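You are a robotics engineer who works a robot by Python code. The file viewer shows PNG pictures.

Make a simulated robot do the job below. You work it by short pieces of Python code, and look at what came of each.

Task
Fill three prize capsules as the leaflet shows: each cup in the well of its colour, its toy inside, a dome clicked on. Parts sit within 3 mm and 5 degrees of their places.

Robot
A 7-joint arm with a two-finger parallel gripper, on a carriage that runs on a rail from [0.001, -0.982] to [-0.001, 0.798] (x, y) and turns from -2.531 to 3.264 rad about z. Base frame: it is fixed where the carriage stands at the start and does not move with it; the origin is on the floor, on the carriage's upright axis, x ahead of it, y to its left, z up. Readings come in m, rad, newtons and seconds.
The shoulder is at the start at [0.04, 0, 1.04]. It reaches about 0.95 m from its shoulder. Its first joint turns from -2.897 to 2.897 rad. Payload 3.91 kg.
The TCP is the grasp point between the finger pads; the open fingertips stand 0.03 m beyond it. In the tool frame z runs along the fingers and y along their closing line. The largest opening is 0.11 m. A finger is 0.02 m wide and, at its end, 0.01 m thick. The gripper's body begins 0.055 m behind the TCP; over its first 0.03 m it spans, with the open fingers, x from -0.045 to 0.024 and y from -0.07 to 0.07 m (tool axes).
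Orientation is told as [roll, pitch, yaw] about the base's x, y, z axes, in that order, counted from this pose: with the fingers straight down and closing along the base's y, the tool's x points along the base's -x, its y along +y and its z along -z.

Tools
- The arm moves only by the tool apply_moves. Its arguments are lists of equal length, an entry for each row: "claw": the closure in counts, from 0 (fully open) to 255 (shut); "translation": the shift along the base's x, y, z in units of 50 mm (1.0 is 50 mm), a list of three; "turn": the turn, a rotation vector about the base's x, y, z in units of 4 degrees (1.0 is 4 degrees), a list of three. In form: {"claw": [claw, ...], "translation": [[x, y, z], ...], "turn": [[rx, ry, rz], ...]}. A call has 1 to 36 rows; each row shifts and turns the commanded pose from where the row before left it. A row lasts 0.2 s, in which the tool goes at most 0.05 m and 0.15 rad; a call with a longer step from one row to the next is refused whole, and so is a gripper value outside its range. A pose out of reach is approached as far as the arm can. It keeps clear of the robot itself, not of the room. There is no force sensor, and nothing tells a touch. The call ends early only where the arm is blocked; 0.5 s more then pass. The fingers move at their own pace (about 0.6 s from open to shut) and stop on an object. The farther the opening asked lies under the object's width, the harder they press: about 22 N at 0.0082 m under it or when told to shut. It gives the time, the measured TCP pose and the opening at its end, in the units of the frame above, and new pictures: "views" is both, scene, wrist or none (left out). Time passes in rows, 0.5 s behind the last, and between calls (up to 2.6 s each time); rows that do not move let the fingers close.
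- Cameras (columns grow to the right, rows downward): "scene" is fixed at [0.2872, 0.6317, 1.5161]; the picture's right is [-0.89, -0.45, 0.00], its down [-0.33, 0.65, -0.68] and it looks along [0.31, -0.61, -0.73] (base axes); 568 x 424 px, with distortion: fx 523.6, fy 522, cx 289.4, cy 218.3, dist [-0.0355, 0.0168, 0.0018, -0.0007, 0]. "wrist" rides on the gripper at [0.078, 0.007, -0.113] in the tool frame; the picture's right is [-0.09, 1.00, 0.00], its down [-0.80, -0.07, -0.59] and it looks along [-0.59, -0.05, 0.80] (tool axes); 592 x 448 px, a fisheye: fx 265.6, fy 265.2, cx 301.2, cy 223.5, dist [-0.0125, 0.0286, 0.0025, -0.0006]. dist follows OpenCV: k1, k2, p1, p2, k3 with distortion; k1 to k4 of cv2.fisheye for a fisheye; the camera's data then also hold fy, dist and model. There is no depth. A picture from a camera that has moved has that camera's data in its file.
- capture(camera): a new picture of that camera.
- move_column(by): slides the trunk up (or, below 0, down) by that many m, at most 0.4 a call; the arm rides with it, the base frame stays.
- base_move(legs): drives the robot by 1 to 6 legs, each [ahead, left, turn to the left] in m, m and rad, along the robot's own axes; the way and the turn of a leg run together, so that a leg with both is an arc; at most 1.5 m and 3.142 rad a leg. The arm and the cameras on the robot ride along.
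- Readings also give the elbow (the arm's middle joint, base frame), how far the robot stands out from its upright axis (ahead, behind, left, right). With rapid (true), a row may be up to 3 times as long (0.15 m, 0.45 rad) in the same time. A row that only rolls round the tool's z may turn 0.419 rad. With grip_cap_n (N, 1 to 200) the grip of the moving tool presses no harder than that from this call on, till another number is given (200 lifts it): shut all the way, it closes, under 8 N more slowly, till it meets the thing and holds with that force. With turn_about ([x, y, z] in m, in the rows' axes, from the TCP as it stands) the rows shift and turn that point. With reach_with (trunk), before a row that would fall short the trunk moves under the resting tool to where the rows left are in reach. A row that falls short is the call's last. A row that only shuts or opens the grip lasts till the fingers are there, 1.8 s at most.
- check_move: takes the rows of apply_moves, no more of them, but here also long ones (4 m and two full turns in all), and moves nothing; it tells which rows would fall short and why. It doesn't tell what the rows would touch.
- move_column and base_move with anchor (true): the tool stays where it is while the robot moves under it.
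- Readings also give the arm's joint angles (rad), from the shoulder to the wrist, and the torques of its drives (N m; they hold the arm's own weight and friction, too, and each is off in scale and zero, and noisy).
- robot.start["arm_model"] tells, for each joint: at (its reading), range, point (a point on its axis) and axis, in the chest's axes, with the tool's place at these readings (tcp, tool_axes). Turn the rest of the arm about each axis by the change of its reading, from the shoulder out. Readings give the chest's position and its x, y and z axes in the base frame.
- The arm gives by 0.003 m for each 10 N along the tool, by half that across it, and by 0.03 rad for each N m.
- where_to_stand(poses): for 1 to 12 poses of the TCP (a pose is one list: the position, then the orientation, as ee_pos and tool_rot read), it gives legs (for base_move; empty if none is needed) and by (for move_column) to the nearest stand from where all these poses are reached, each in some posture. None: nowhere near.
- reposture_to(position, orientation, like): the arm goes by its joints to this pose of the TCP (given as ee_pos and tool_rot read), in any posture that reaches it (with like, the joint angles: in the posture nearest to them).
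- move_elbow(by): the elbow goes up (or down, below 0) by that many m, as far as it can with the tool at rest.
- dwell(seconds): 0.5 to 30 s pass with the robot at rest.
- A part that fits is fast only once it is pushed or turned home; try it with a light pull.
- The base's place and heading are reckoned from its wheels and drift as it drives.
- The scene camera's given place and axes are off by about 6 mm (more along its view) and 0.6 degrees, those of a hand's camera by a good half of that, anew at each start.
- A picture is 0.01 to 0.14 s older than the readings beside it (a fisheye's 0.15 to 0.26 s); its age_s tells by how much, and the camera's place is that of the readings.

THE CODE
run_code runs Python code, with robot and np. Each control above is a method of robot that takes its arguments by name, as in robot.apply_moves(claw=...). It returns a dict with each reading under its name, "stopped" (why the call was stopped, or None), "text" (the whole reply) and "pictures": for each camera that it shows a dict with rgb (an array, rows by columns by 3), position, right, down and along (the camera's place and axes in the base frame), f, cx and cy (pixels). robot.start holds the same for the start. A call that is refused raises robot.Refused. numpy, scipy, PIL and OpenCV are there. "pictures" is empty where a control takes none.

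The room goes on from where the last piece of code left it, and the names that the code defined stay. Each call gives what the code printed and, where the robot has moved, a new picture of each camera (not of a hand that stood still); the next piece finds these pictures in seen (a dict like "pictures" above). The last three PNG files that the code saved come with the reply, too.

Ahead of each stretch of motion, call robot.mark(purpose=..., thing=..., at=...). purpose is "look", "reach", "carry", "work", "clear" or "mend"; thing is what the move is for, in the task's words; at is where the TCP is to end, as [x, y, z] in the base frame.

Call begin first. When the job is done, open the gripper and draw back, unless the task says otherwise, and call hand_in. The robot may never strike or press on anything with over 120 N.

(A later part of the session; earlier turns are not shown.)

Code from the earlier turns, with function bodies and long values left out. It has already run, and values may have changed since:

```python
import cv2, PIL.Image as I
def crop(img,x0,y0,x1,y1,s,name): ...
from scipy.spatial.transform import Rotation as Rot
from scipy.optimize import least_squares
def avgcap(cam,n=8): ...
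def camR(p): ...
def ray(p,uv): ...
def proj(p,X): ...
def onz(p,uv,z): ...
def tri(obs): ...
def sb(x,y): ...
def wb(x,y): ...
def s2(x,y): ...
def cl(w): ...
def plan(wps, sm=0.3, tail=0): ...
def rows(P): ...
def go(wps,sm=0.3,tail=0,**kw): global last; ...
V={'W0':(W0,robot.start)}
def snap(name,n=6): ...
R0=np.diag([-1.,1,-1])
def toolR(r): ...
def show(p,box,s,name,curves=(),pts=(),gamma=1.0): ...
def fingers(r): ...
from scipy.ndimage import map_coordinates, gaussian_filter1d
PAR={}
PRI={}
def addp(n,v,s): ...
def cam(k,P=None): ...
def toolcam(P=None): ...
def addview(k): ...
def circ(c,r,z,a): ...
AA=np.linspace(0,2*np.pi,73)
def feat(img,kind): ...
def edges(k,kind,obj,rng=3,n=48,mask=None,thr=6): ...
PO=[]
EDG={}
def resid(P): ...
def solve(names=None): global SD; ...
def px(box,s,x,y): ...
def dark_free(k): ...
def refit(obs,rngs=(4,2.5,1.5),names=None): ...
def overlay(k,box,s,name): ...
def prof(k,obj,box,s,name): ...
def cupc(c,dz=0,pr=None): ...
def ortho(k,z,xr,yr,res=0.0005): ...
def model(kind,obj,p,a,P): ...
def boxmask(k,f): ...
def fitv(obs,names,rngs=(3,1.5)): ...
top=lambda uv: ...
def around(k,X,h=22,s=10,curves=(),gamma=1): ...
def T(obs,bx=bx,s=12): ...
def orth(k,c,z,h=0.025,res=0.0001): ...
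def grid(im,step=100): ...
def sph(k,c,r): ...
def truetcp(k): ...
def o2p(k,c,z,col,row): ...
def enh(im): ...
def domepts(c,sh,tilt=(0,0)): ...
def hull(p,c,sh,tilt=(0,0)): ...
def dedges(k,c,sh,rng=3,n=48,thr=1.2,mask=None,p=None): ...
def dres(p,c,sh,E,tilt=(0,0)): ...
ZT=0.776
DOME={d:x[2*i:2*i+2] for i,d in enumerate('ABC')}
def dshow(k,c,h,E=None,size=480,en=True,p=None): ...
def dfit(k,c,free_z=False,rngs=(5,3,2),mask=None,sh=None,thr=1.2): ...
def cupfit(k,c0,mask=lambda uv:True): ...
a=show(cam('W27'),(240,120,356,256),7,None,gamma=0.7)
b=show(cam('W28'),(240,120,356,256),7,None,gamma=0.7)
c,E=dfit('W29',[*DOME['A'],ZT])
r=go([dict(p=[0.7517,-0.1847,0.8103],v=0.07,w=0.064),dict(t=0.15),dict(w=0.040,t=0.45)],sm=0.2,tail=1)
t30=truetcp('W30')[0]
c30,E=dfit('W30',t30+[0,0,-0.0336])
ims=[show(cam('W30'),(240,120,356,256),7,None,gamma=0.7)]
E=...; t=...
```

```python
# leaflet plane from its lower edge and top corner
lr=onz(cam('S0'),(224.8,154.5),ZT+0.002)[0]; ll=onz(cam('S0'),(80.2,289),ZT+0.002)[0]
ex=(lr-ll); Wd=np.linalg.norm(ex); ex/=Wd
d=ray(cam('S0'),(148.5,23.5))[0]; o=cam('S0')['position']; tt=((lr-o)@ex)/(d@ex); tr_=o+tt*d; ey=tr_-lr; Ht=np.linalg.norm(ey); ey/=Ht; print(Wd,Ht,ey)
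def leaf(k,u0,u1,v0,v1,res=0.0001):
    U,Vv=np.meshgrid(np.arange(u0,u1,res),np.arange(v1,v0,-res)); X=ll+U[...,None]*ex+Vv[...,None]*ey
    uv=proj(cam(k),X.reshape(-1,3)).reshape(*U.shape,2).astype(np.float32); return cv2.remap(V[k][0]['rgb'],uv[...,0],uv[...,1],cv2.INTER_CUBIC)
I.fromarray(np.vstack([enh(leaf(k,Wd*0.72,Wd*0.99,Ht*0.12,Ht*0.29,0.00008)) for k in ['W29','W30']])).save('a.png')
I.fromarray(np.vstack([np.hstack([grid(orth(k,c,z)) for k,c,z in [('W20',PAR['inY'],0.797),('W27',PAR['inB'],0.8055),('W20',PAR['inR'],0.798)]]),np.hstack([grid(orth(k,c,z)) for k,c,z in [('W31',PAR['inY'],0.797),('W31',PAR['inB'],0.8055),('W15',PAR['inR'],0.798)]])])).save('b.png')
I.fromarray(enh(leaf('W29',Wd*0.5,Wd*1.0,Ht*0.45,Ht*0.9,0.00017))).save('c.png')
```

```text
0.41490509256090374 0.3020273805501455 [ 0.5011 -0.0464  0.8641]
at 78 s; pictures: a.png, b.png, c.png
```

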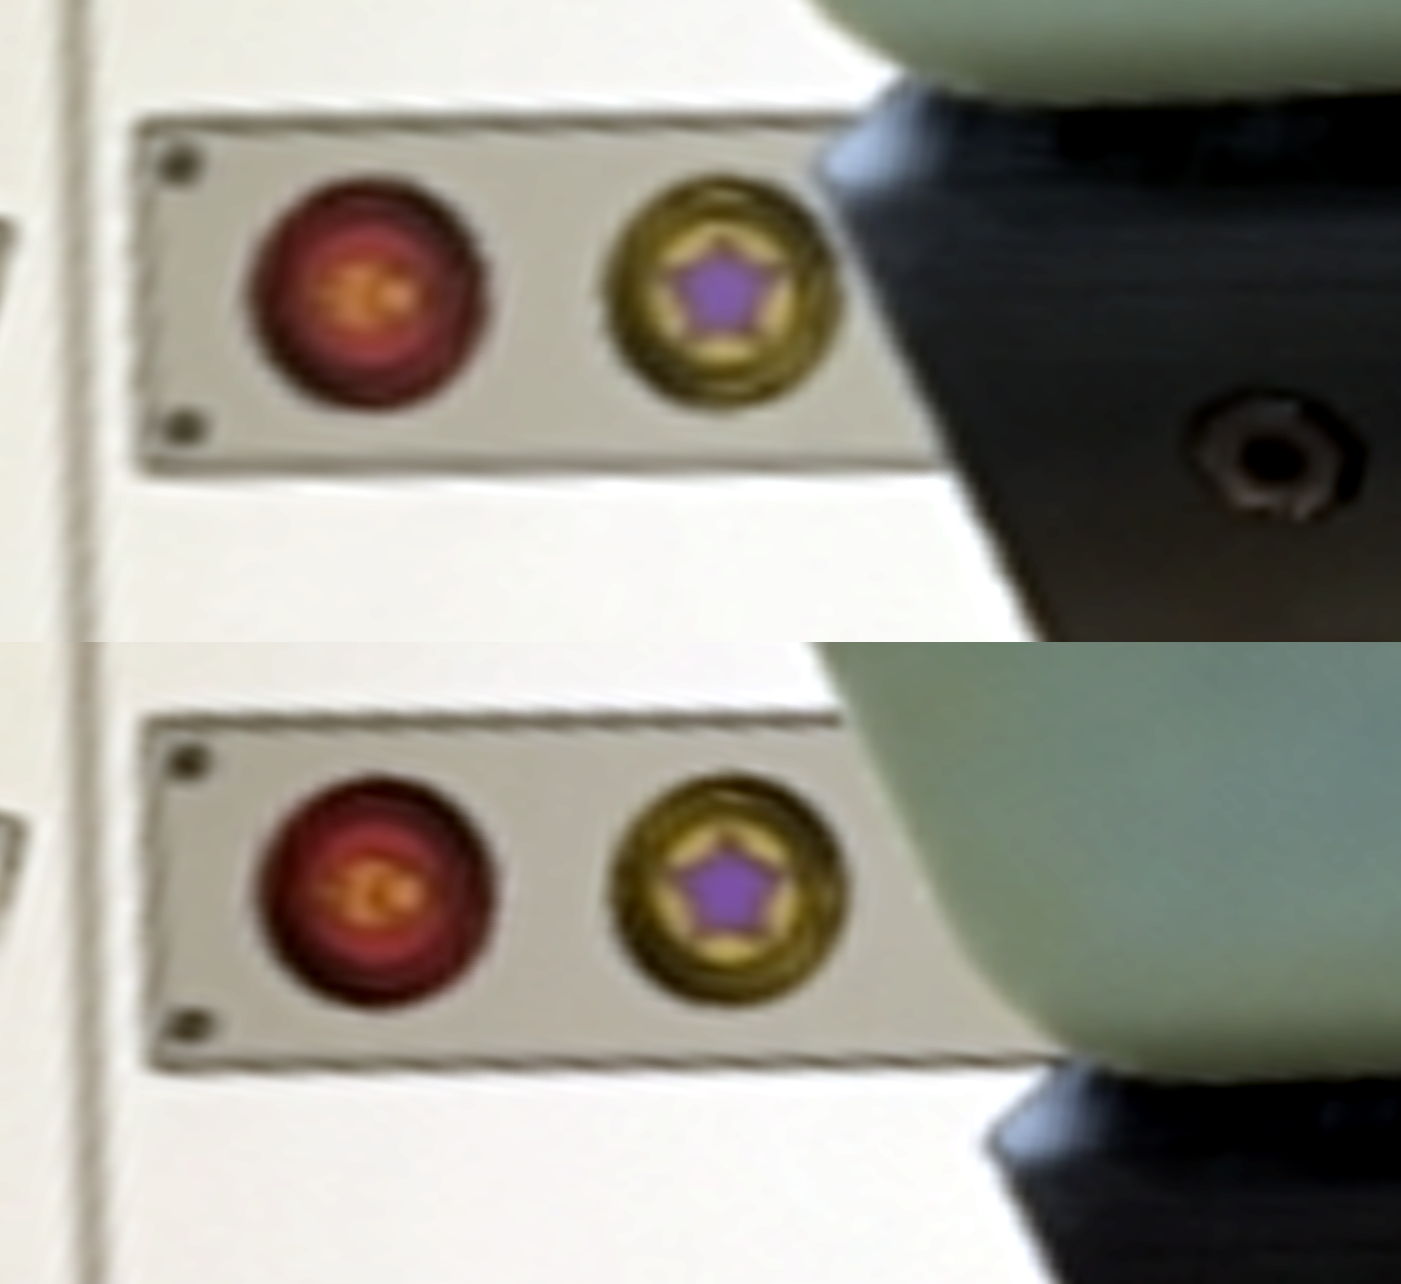

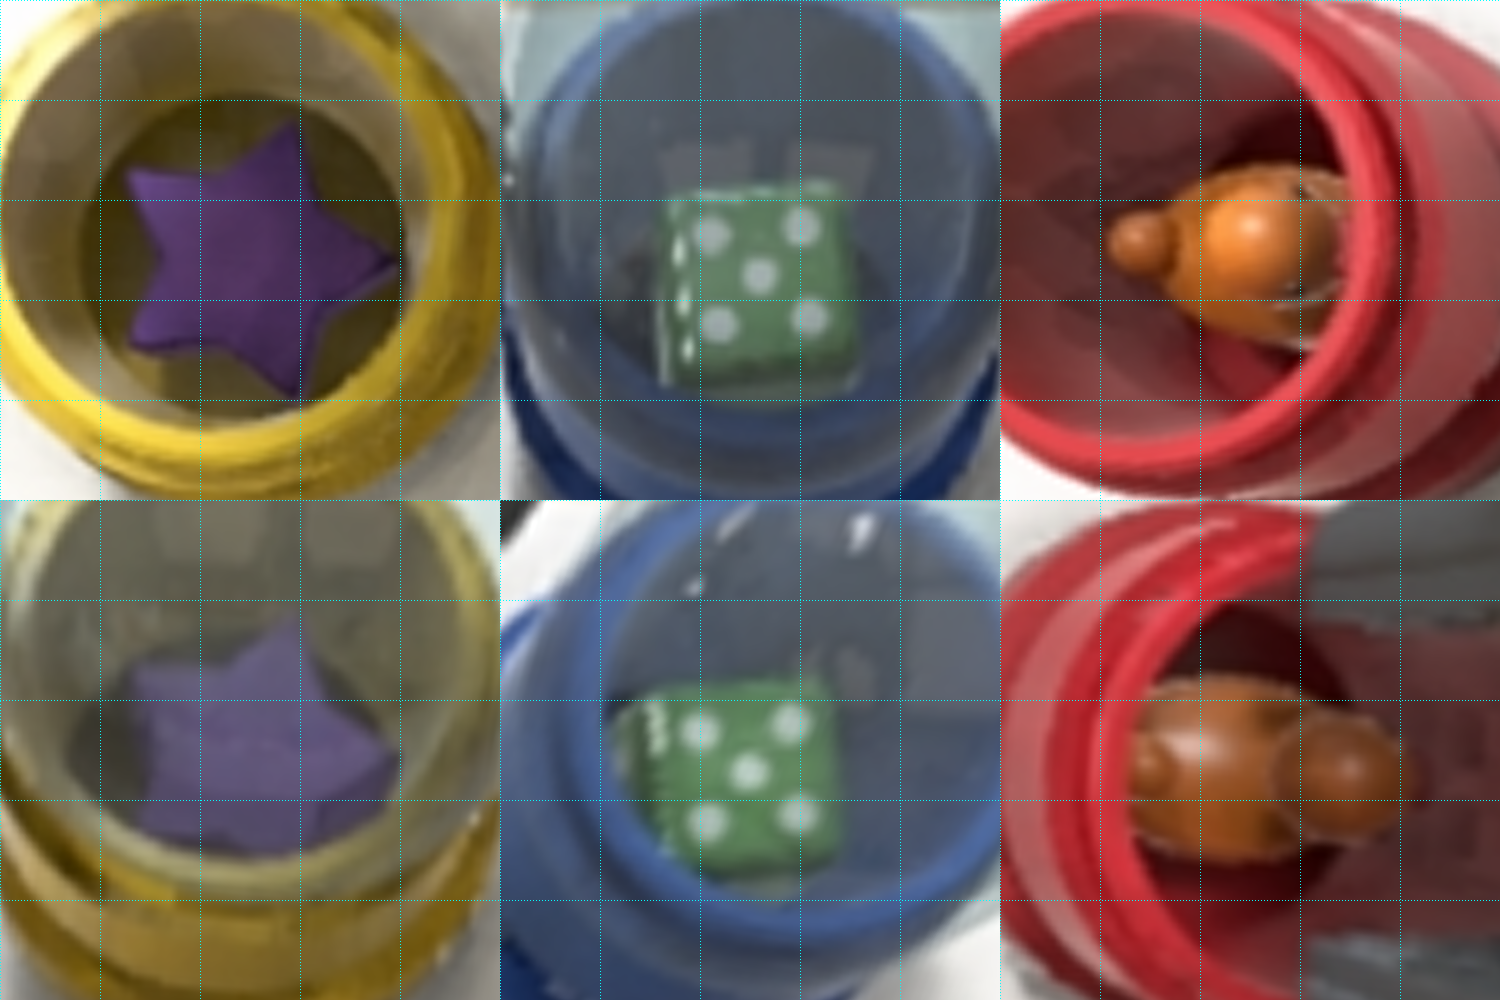

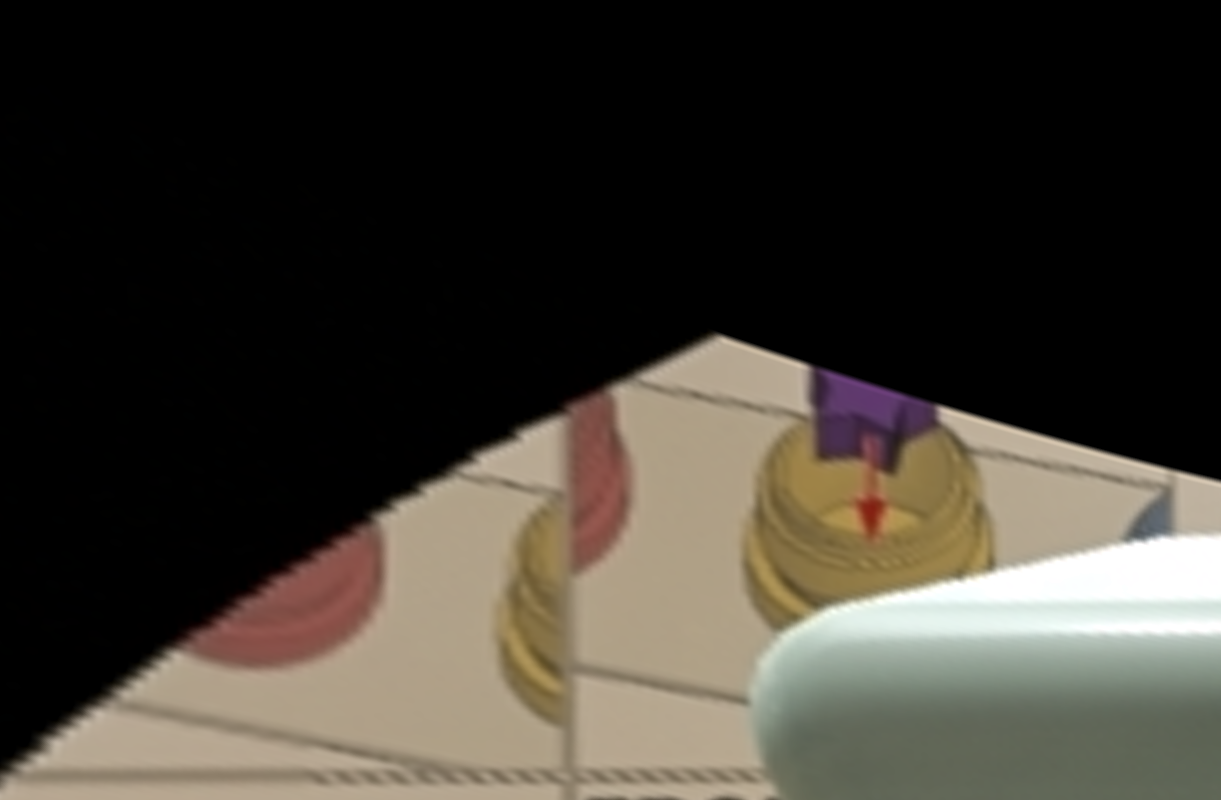

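```python
robot.mark(purpose='work',thing='dome',at=[0.510,0.0593,0.843])
r=go([dict(d=[-0.0003,0.0010,-0.005],v=0.025),dict(d=[0,0,-0.013],v=0.018)],sm=0.2)
snap('W32',8); addview('W32')
fitv([('W32','ch','inR'),('W32','ro','ringY',lambda uv:uv[1]<155)],['dW32']); t=truetcp('W32')[0]; print(PAR['dW32'],t)
cb,E=cupfit('W32',PAR['inY']); print(cb,t-cb)
a=show(cam('W27'),(240,120,356,256),7,None,gamma=0.7); b=show(cam('W32'),(240,120,356,256),7,None,gamma=0.7)
I.fromarray(np.hstack([a,b])).save('a.png')
```

```text
n 6 stopped None cmd [0.51   0.0593 0.838 ] [0. 0. 0.] ee [0.5097, 0.0596, 0.8442] err mm [-0.3  0.3  6.2] rot [0.002, -0.002, 0.0] w 0.0492 tq [0.14, -10.95, -0.24, -2.87, 0.11, -0.59, -0.06]
[-0.0005  0.0004  0.0004  0.0014  0.0013 -0.001 ] [0.5093 0.0601 0.8434]
[0.5103 0.0598 0.8154] [-0.001   0.0003  0.028 ]
at 79 s; pictures: scene, wrist, a.png
```

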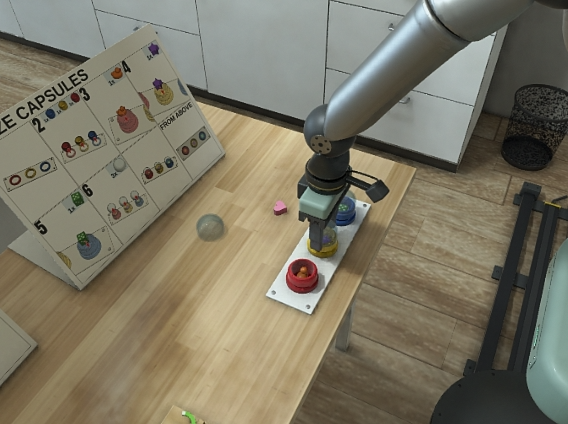

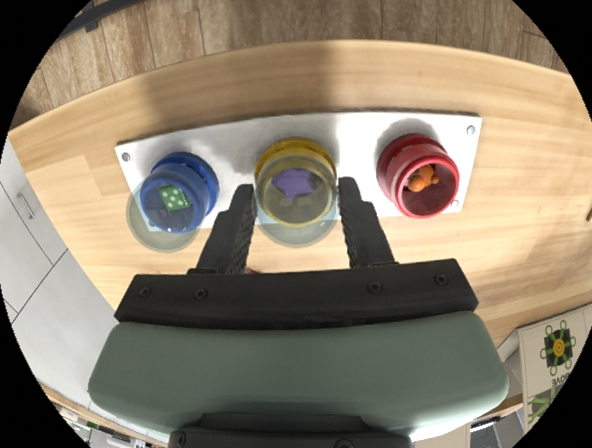

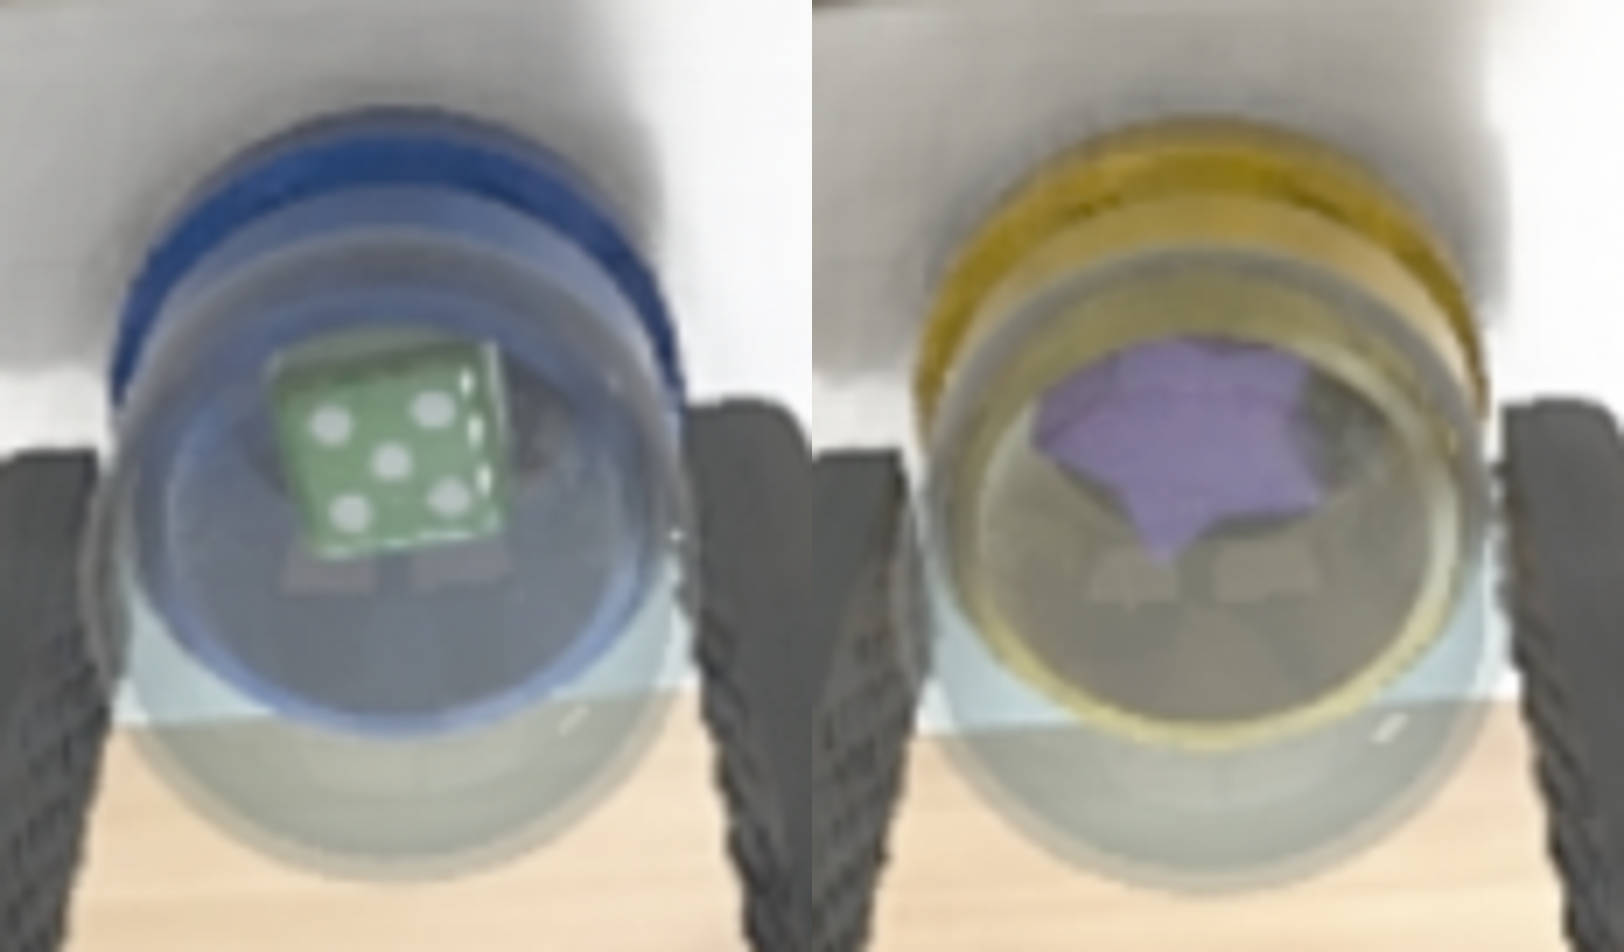

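```python
r=go([dict(d=[0,0,0.0065],v=0.025),dict(d=[0,-0.0009,0.0025],yaw=17,t=0.7)],sm=0.2)
snap('W33',8); addview('W33')
fitv([('W33','ch','inR'),('W33','ro','ringY',lambda uv:uv[1]<155)],['dW33']); t=truetcp('W33')[0]; print(PAR['dW33'],t)
cb,E=cupfit('W33',[0.5103,0.0588,t[2]-0.028]); print(cb,t-cb)
a=show(cam('W32'),(240,120,356,256),7,None,gamma=0.7); b=show(cam('W33'),(240,120,356,256),7,None,gamma=0.7)
I.fromarray(np.hstack([a,b])).save('a.png')
I.fromarray(np.hstack([grid(orth(k,c,z)) for k,c,z in [('W33',PAR['ringY'],0.800),('W33',PAR['ringB'],0.8055),('W32',PAR['ringB'],0.8055)]])).save('b.png')
```

```text
n 6 stopped None cmd [0.51   0.0584 0.847 ] [ 0.  0. 17.] ee [0.5117, 0.0587, 0.8469] err mm [ 1.7  0.3 -0.1] rot [0.001, -0.001, 0.295] w 0.0492 tq [0.34, -17.96, -0.15, -5.04, 0.12, 0.01, -0.05]
[ 0.0003 -0.      0.0009  0.0007 -0.0012 -0.002 ] [0.5109 0.0582 0.8471]
[0.5099 0.0578 0.8191] [0.0009 0.0004 0.028 ]
at 81 s; pictures: scene, wrist, a.png, b.png
```

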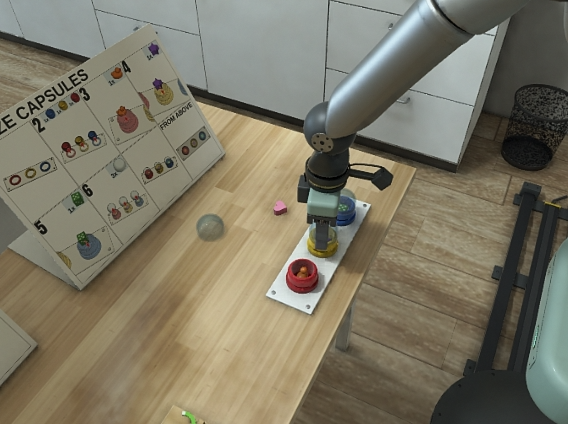

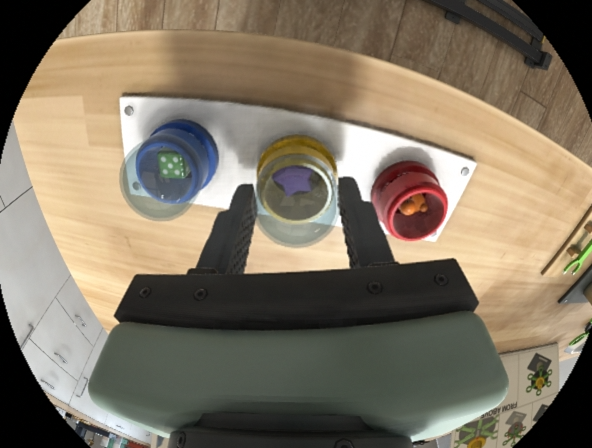

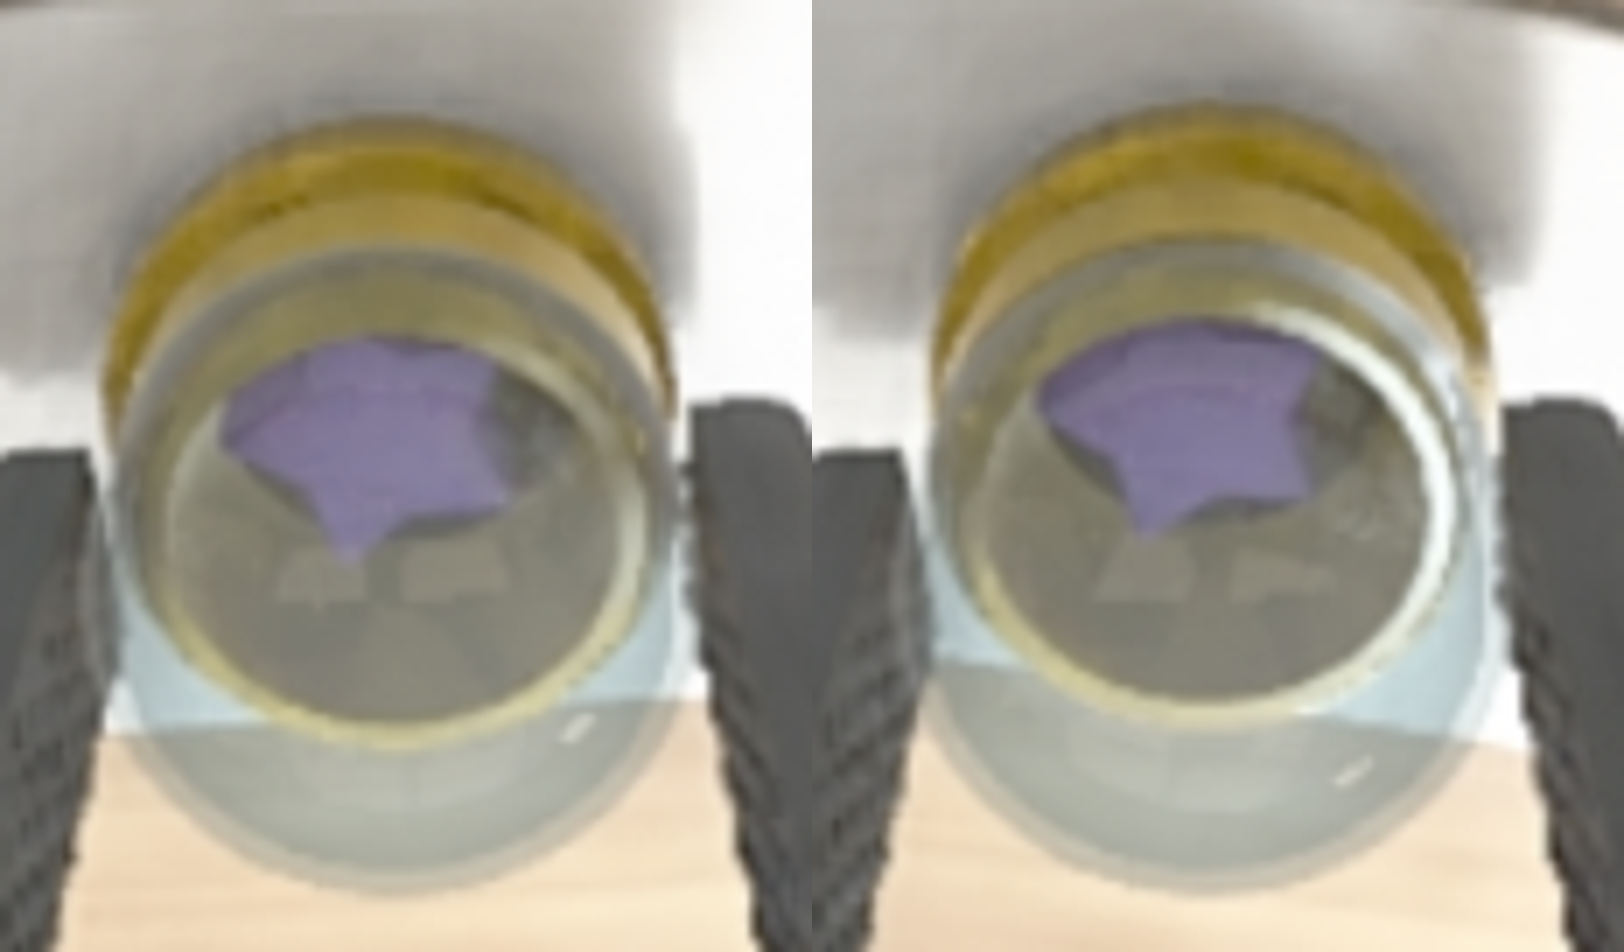

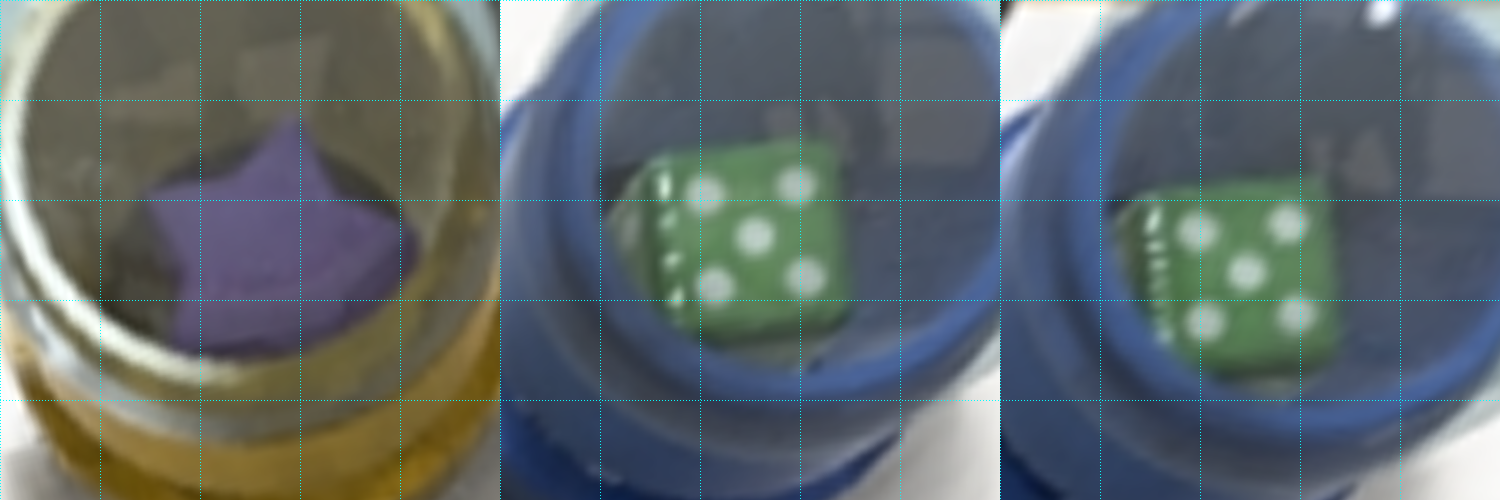

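```python
snap('W33',8)
def allc(k):
    p=cam(k); cs=[model('ro',o,p,AA,PAR) for o in('ringB','ringY','ringR')]+[circ(PAR[n],0.0035,PAR[n][2],AA) for n in('s1','s2','s3','s4')]
    cs+=[model('ch',o,p,AA,PAR) for o in('inB','inY','inR')]
    K=[PAR[n] for n in('k1','k2','k4','k3','k1')]; cs+=[np.linspace(K[i],K[i+1],20) for i in range(4)]
    return cs
show(cam('W32'),(100,80,500,260),4,'a.png',allc('W32'),gamma=0.8); show(cam('W33'),(100,80,500,260),4,'b.png',allc('W33'),gamma=0.8)
I.fromarray(np.hstack([around(k,[0.51,0.058,0.815],24,11) for k in('SW31','SW32','SW33')])).save('c.png')
```

```text
SW31 (np.int64(299), np.int64(210)) 11
SW32 (np.int64(299), np.int64(210)) 11
SW33 (np.int64(299), np.int64(210)) 11
at 81 s; pictures: a.png, b.png, c.png
```

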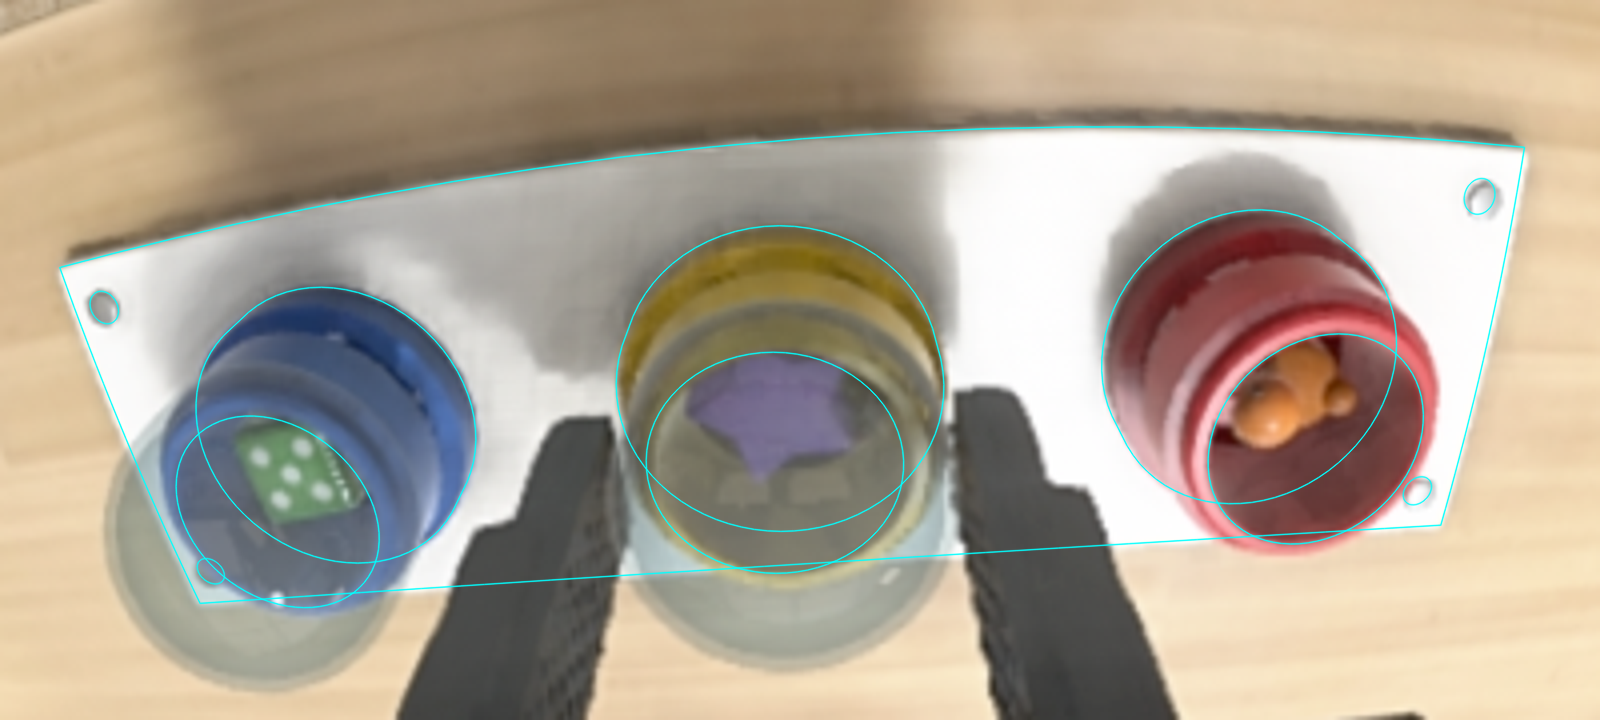

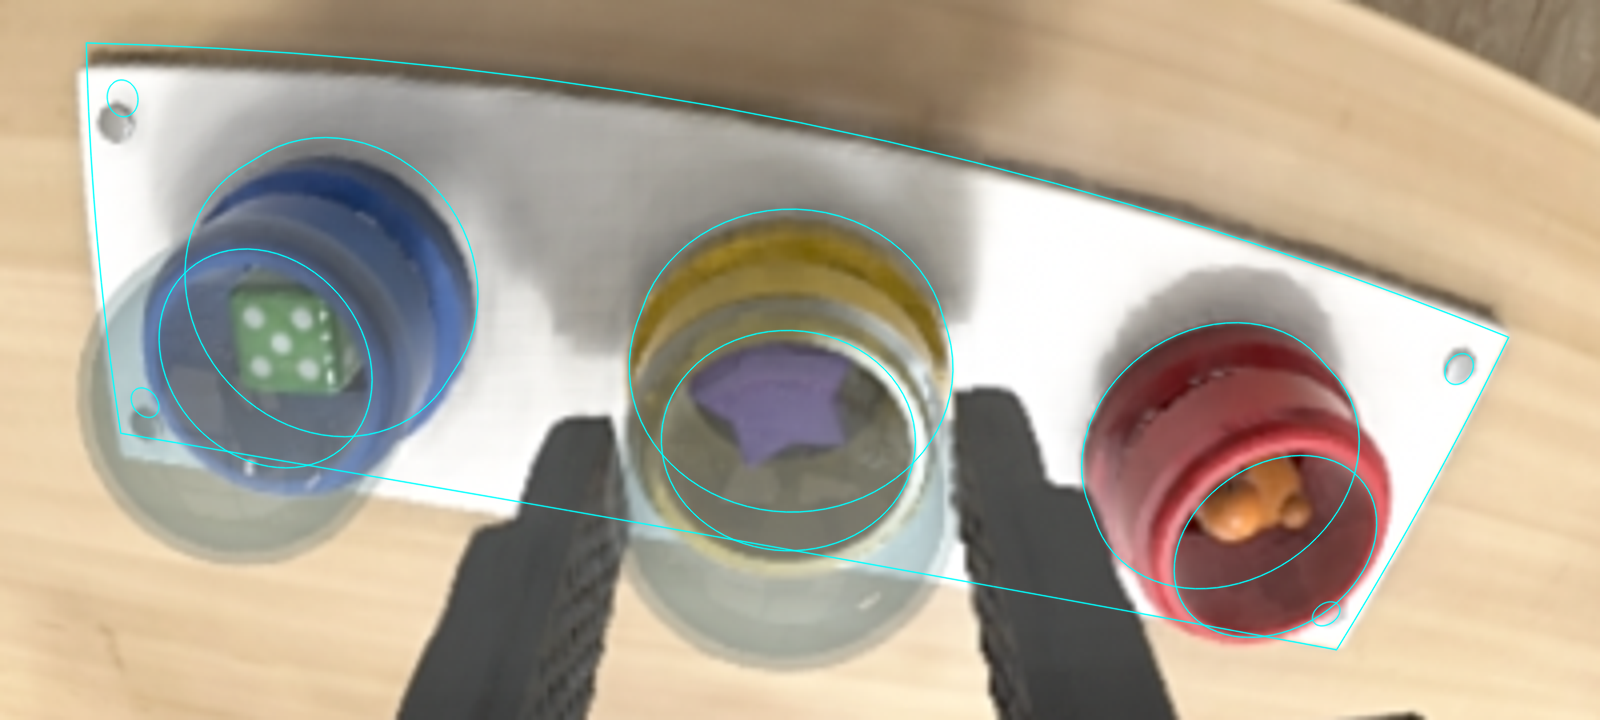

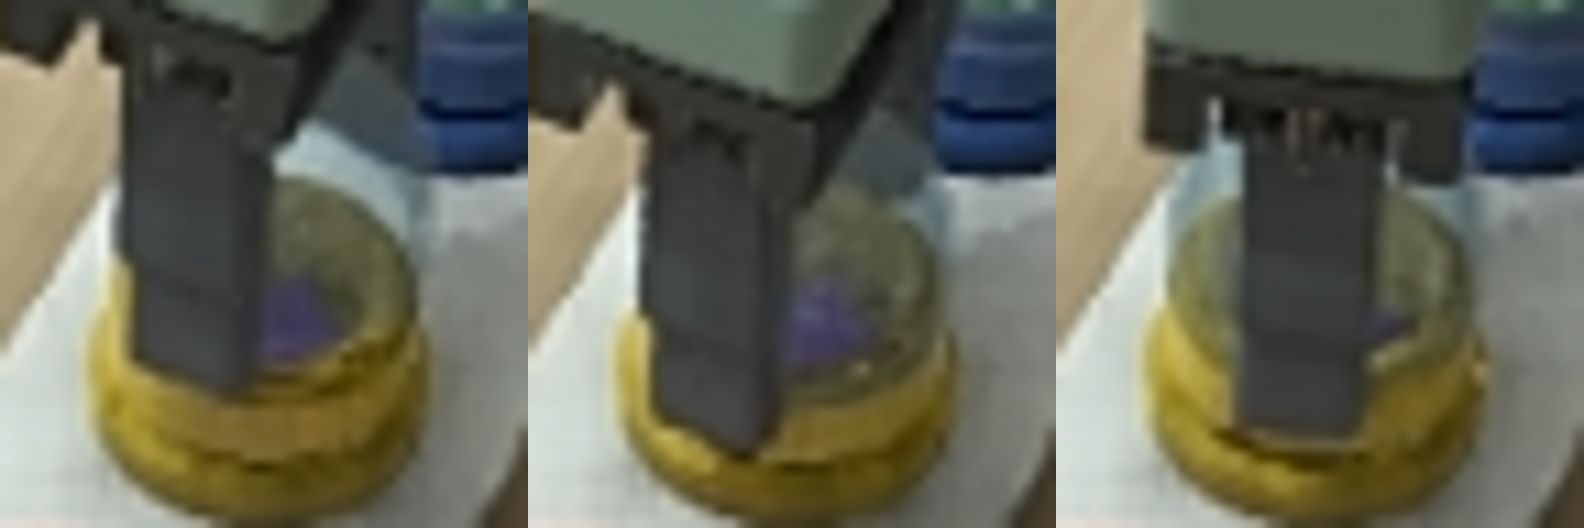

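```python
a=V['SW32'][0]['rgb'].astype(float); b=V['SW33'][0]['rgb'].astype(float)
I.fromarray(np.hstack([show(cam(k),(255,180,385,320),6,None,allc(k)) for k in('SW32','SW33')])).save('a.png')
for k in['W32','W33']:
    p,r=V[k]; Rt=toolR(r); print(k,Rt.T@(p['position']-np.array(r['ee_pos'])),(camR(p)@Rt).ravel(),p['age_s'],r['joint angles'])
obs=[('s1',(117,123)),('s3',(1463,364)),('k1',(77,68)),('k3',(1508,334)),('s2',(147,424)),('k2',(122,452)),('k4',(1337,650))]
PRI['dW33']=(np.zeros(6),np.array([0.003]*3+[0.03]*3))
for n,u in obs: PO.append(('W33',n,px((100,80),4,*u),0.6))
for kk in [k for k in EDG if k[0]=='W33']: del EDG[kk]
solve(['dW33']); print(PAR['dW33'])
fitv([('W33','ch','inR'),('W33','ro','ringY',lambda uv:uv[1]<155),('W33','ro','ringB',lambda uv:uv[1]<150 and uv[0]>160)],['dW33']); t,Rt=truetcp('W33'); print(PAR['dW33'],t,Rot.from_matrix(Rt@R0).as_euler('xyz',degrees=True))
show(cam('W33'),(100,80,500,260),4,'b.png',allc('W33'),gamma=0.8);
```

```text
W32 [ 0.0777  0.0073 -0.112 ] [-0.0885  0.9961  0.0032 -0.8008 -0.0693 -0.5948 -0.5923 -0.0552  0.8038] 0.205 [-0.218, 0.607, -0.112, 1.965, 0.115, 0.572, 0.028]
W33 [ 0.0793  0.0072 -0.1123] [-0.088   0.9961  0.0018 -0.8006 -0.0696 -0.5952 -0.5927 -0.0538  0.8036] 0.2 [-0.154, 0.599, -0.037, 1.965, 0.037, 0.579, -0.202]
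[-0.002   0.0013 -0.0002  0.0028 -0.0021 -0.0211]
[ 0.0005  0.0022  0.0016  0.0005  0.0122 -0.024 ] [0.5099 0.0587 0.8467] [ 0.1544  0.5303 15.517 ]
at 81 s; pictures: a.png, b.png
```

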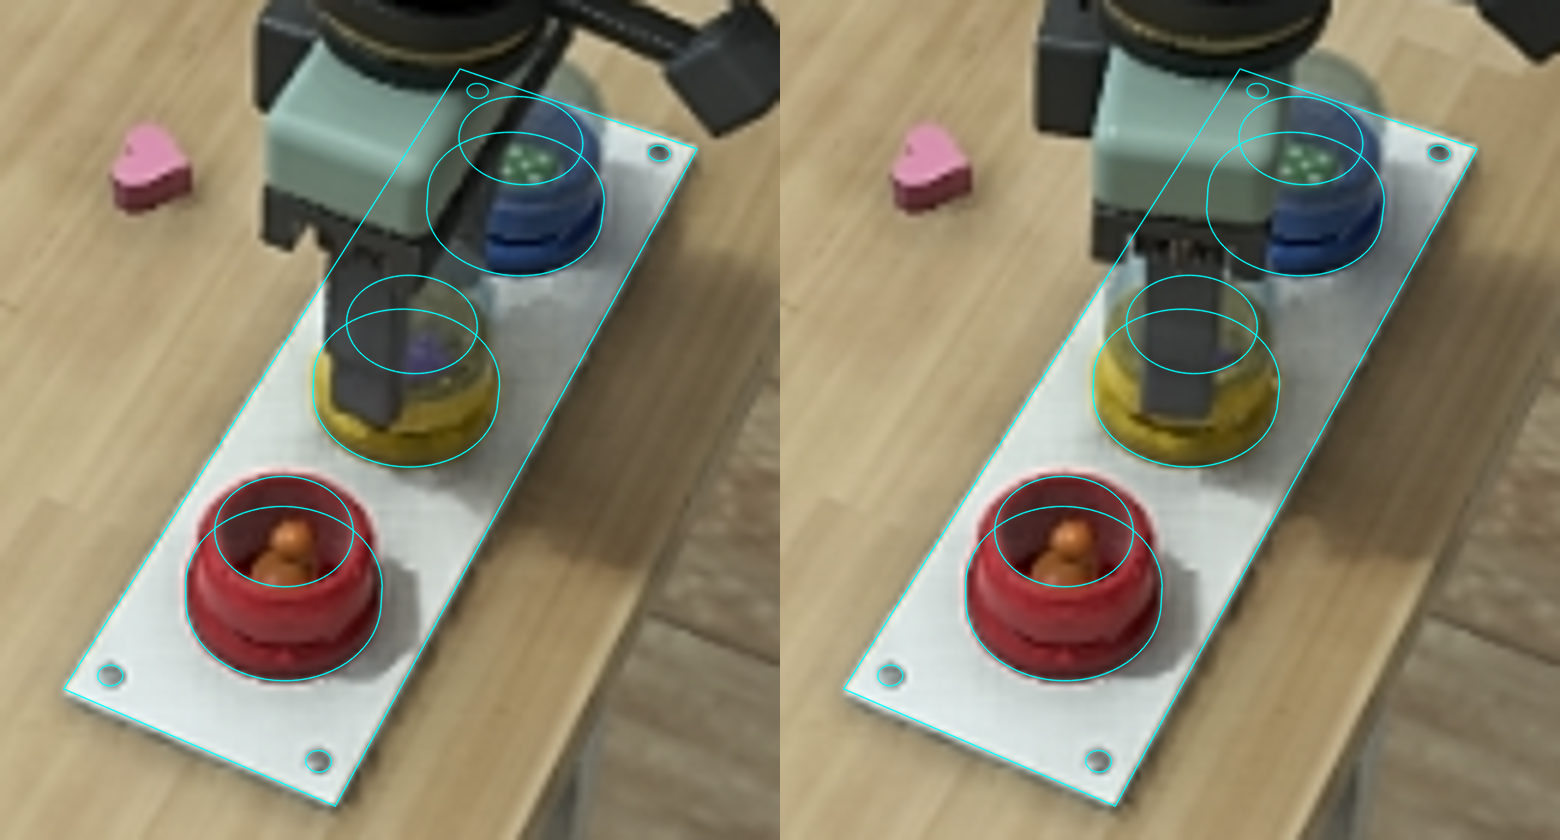

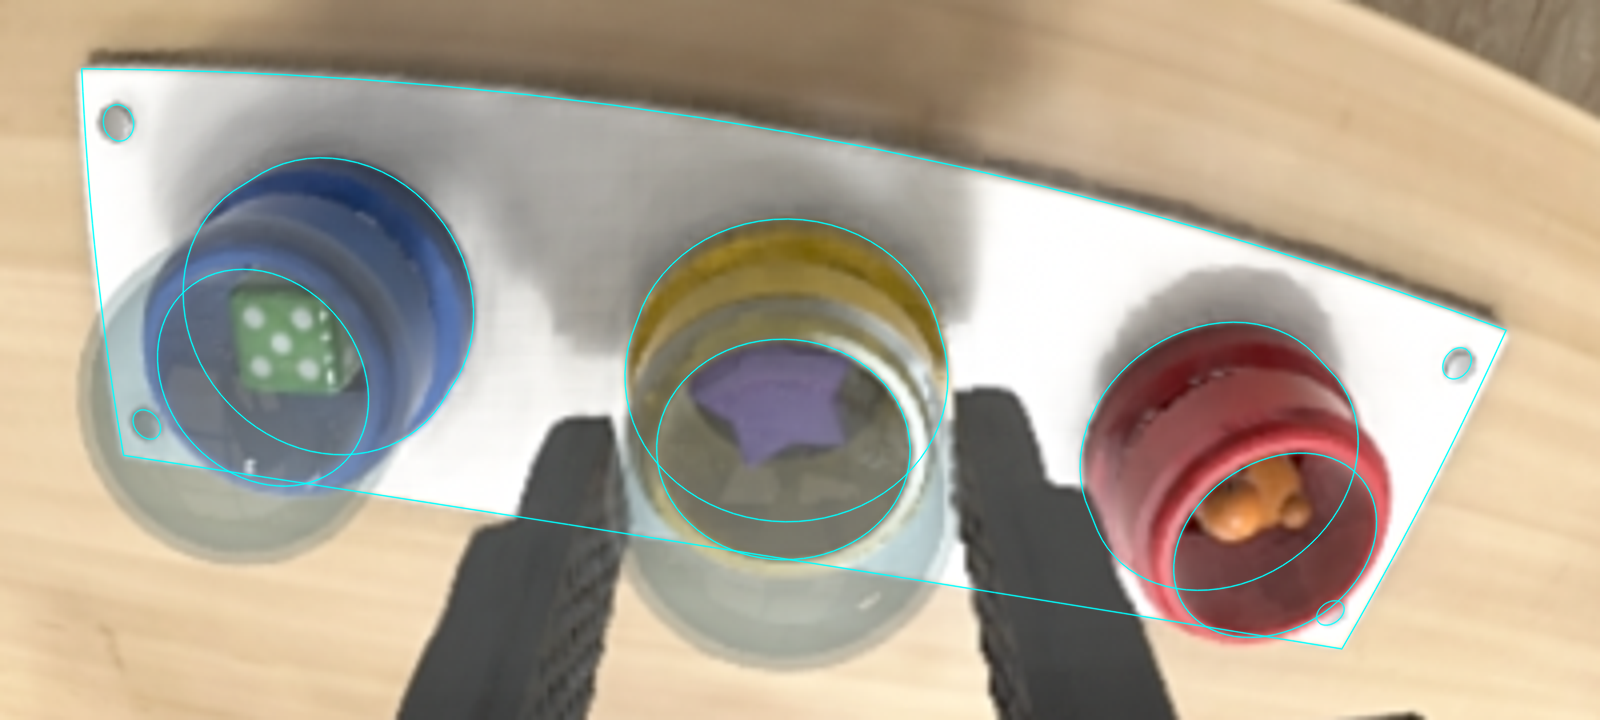

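```python
last=robot.dwell(seconds=0.5); print(last['ee_pos'],last['tool_rot'],last['joint torques'])
snap('W34',8); addview('W34')
def shift(k1,k2,box):
    x0,y0,x1,y1=box; A,B=[cv2.GaussianBlur(V[k][0]['rgb'].astype(np.float32).mean(2),(0,0),0.8) for k in(k1,k2)]
    yy,xx=np.mgrid[y0:y1,x0:x1]; a=A[y0:y1,x0:x1]
    def f(d):
        b=map_coordinates(B,[yy+d[1],xx+d[0]],order=3); return ((b-b.mean())/b.std()-(a-a.mean())/a.std()).ravel()
    return np.round(least_squares(f,[0.01,0.01],x_scale=1,diff_step=None,jac=lambda d:np.c_[(f(d+[.05,0])-f(d-[.05,0]))*10,(f(d+[0,.05])-f(d-[0,.05]))*10]).x,2)
print('blue pull, wrist: screw',shift('W27','W28',(218,129,235,146)),'yellow cup',shift('W27','W28',(385,135,460,215)),'far screw',shift('W27','W28',(535,122,558,145)),'die',shift('W27','W28',(282,172,310,198)))
print('blue pull, scene: die',shift('SW27','SW28',(342,203,348,212)),'hand',shift('SW27','SW28',(320,160,350,185)))
print('W26->27 screw',V['W26'][1]['ee_pos'],proj(cam('W26'),PAR['s1']),proj(cam('W27'),PAR['s1']))
I.fromarray(np.hstack([show(cam(k),(240,120,356,256),5,None,gamma=0.7) for k in('W32','W33','W34')])).save('a.png')
I.fromarray(np.hstack([around(k,[0.51,-0.027,0.815],24,11) for k in('SW27','SW28','SW29')])).save('c.png')
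```

```text
[0.5117, 0.0588, 0.8469] [0.001, -0.001, 0.293] [0.01, -18.09, -0.43, -5.32, 0.13, 0.03, -0.02]
blue pull, wrist: screw [ 0.75 -0.29] yellow cup [-0.37 -0.27] far screw [-0.68  0.07] die [ 0.   -0.03]
blue pull, scene: die [ 0.17 -0.64] hand [ 0.22 -0.94]
W26->27 screw [0.5113, -0.0254, 0.8557] [[231.3297 131.1942]] [[225.8401 137.1605]]
SW27 (np.int64(318), np.int64(179)) 11
SW28 (np.int64(318), np.int64(179)) 11
SW29 (np.int64(318), np.int64(179)) 11
at 81 s; pictures: scene, wrist, a.png, c.png
```

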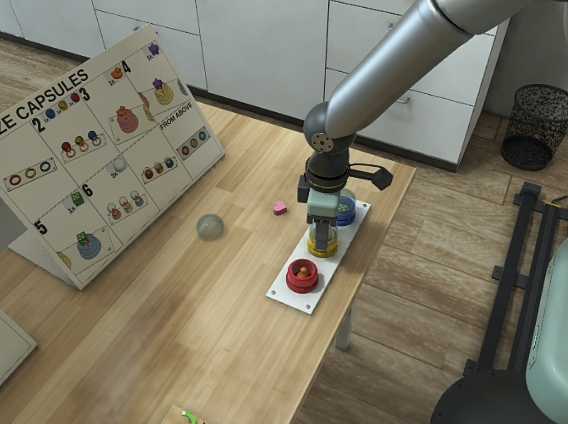

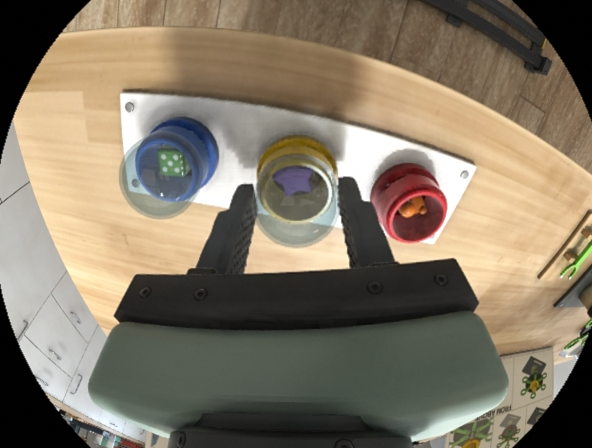

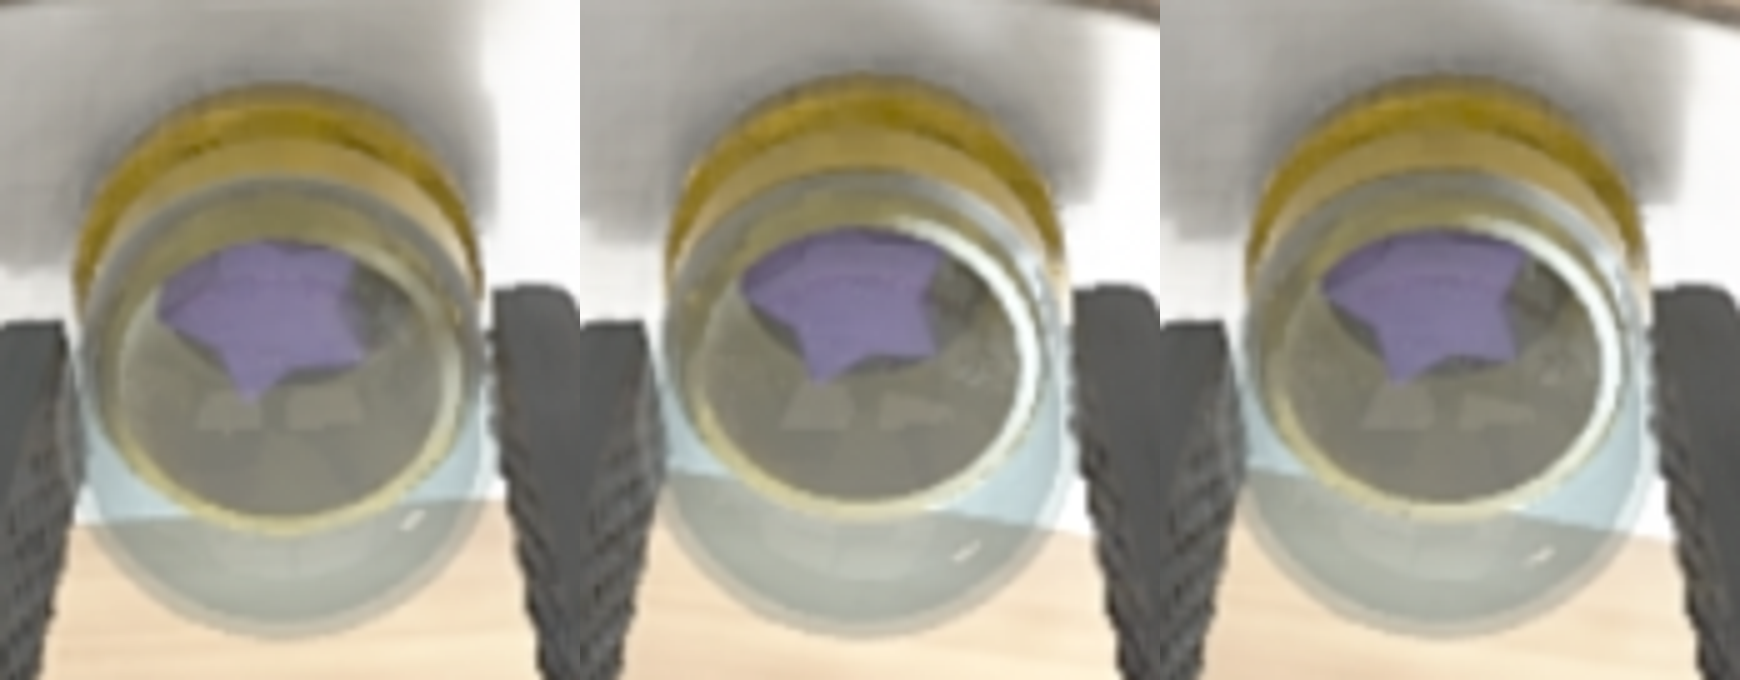

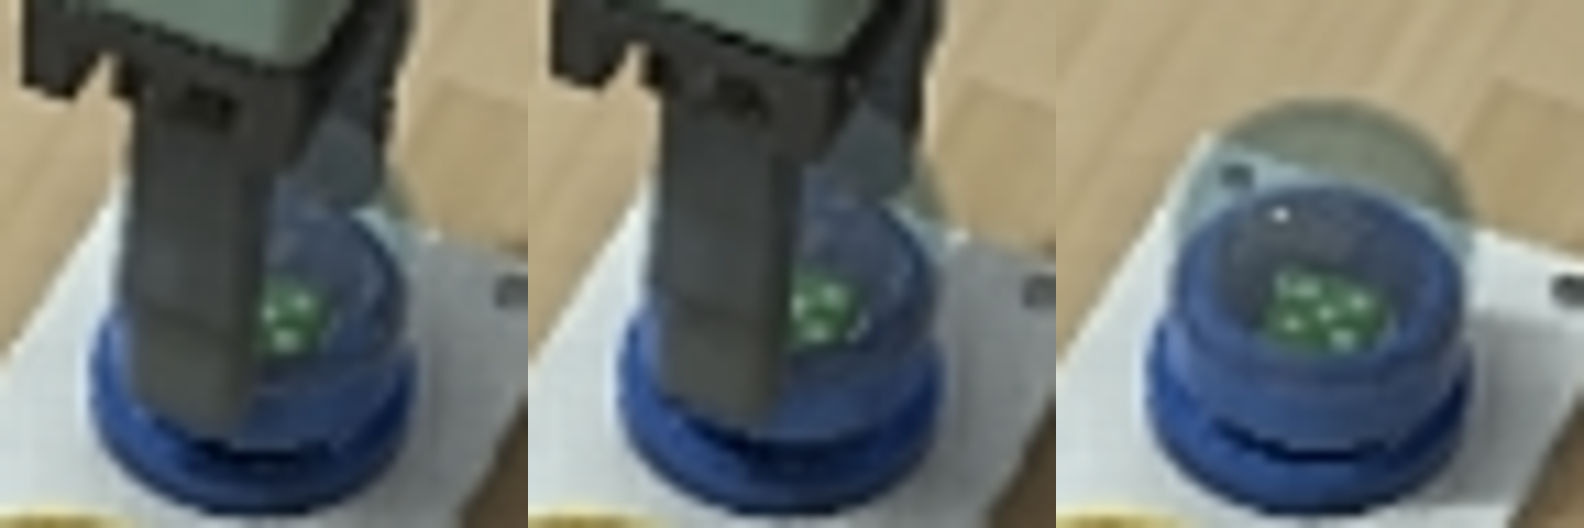

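```python
def fitcam(k,extra=()):
    # camera from the tray's screws (dark blobs) and ring outlines
    obs=[(k,'ro',o,(lambda uv,o=o:uv[1]<proj(cam(k),[*PAR[o],0.79])[0][1]-18)) for o in('ringB','ringY','ringR') if 20<proj(cam(k),[*PAR[o],0.79])[0][0]<570]
    fitv(obs+list(extra),['d'+k],rngs=(3,2,1.5)); t,Rt=truetcp(k); print(k,PAR['d'+k],t,Rot.from_matrix(Rt@R0).as_euler('xyz',degrees=True)); return t,Rt
t,Rt=fitcam('W34',[('W34','ch','inR')])
cb,E=cupfit('W34',PAR['inY']); print('cup',cb,'ring',PAR['ringY'])
cd=t+Rt@[-0.0013,-0.0003,0.0336]; print('dome',cd,cd-cb)
show(cam('W34'),(240,120,356,256),8,'a.png',[circ(cb,0.0193,cb[2],AA),circ(cd,0.0256,cd[2],AA)],E[:,1:3],gamma=0.8)
I.fromarray(np.hstack([grid(orth(k,c,z)) for k,c,z in [('W34',PAR['ringY'],0.797),('W34',PAR['ringB'],0.8055),('W34',PAR['ringR'],0.798)]])).save('b.png')
```

```text
W34 [-0.0007  0.      0.0005  0.0009  0.0024 -0.0012] [0.5095 0.0584 0.8464] [ 0.0143 -0.0163 16.7234]
cup [0.5102 0.0586 0.8154] ring [0.5105 0.0584]
dome [0.5108 0.0585 0.8128] [ 0.0006 -0.0001 -0.0026]
at 81 s; pictures: a.png, b.png
```

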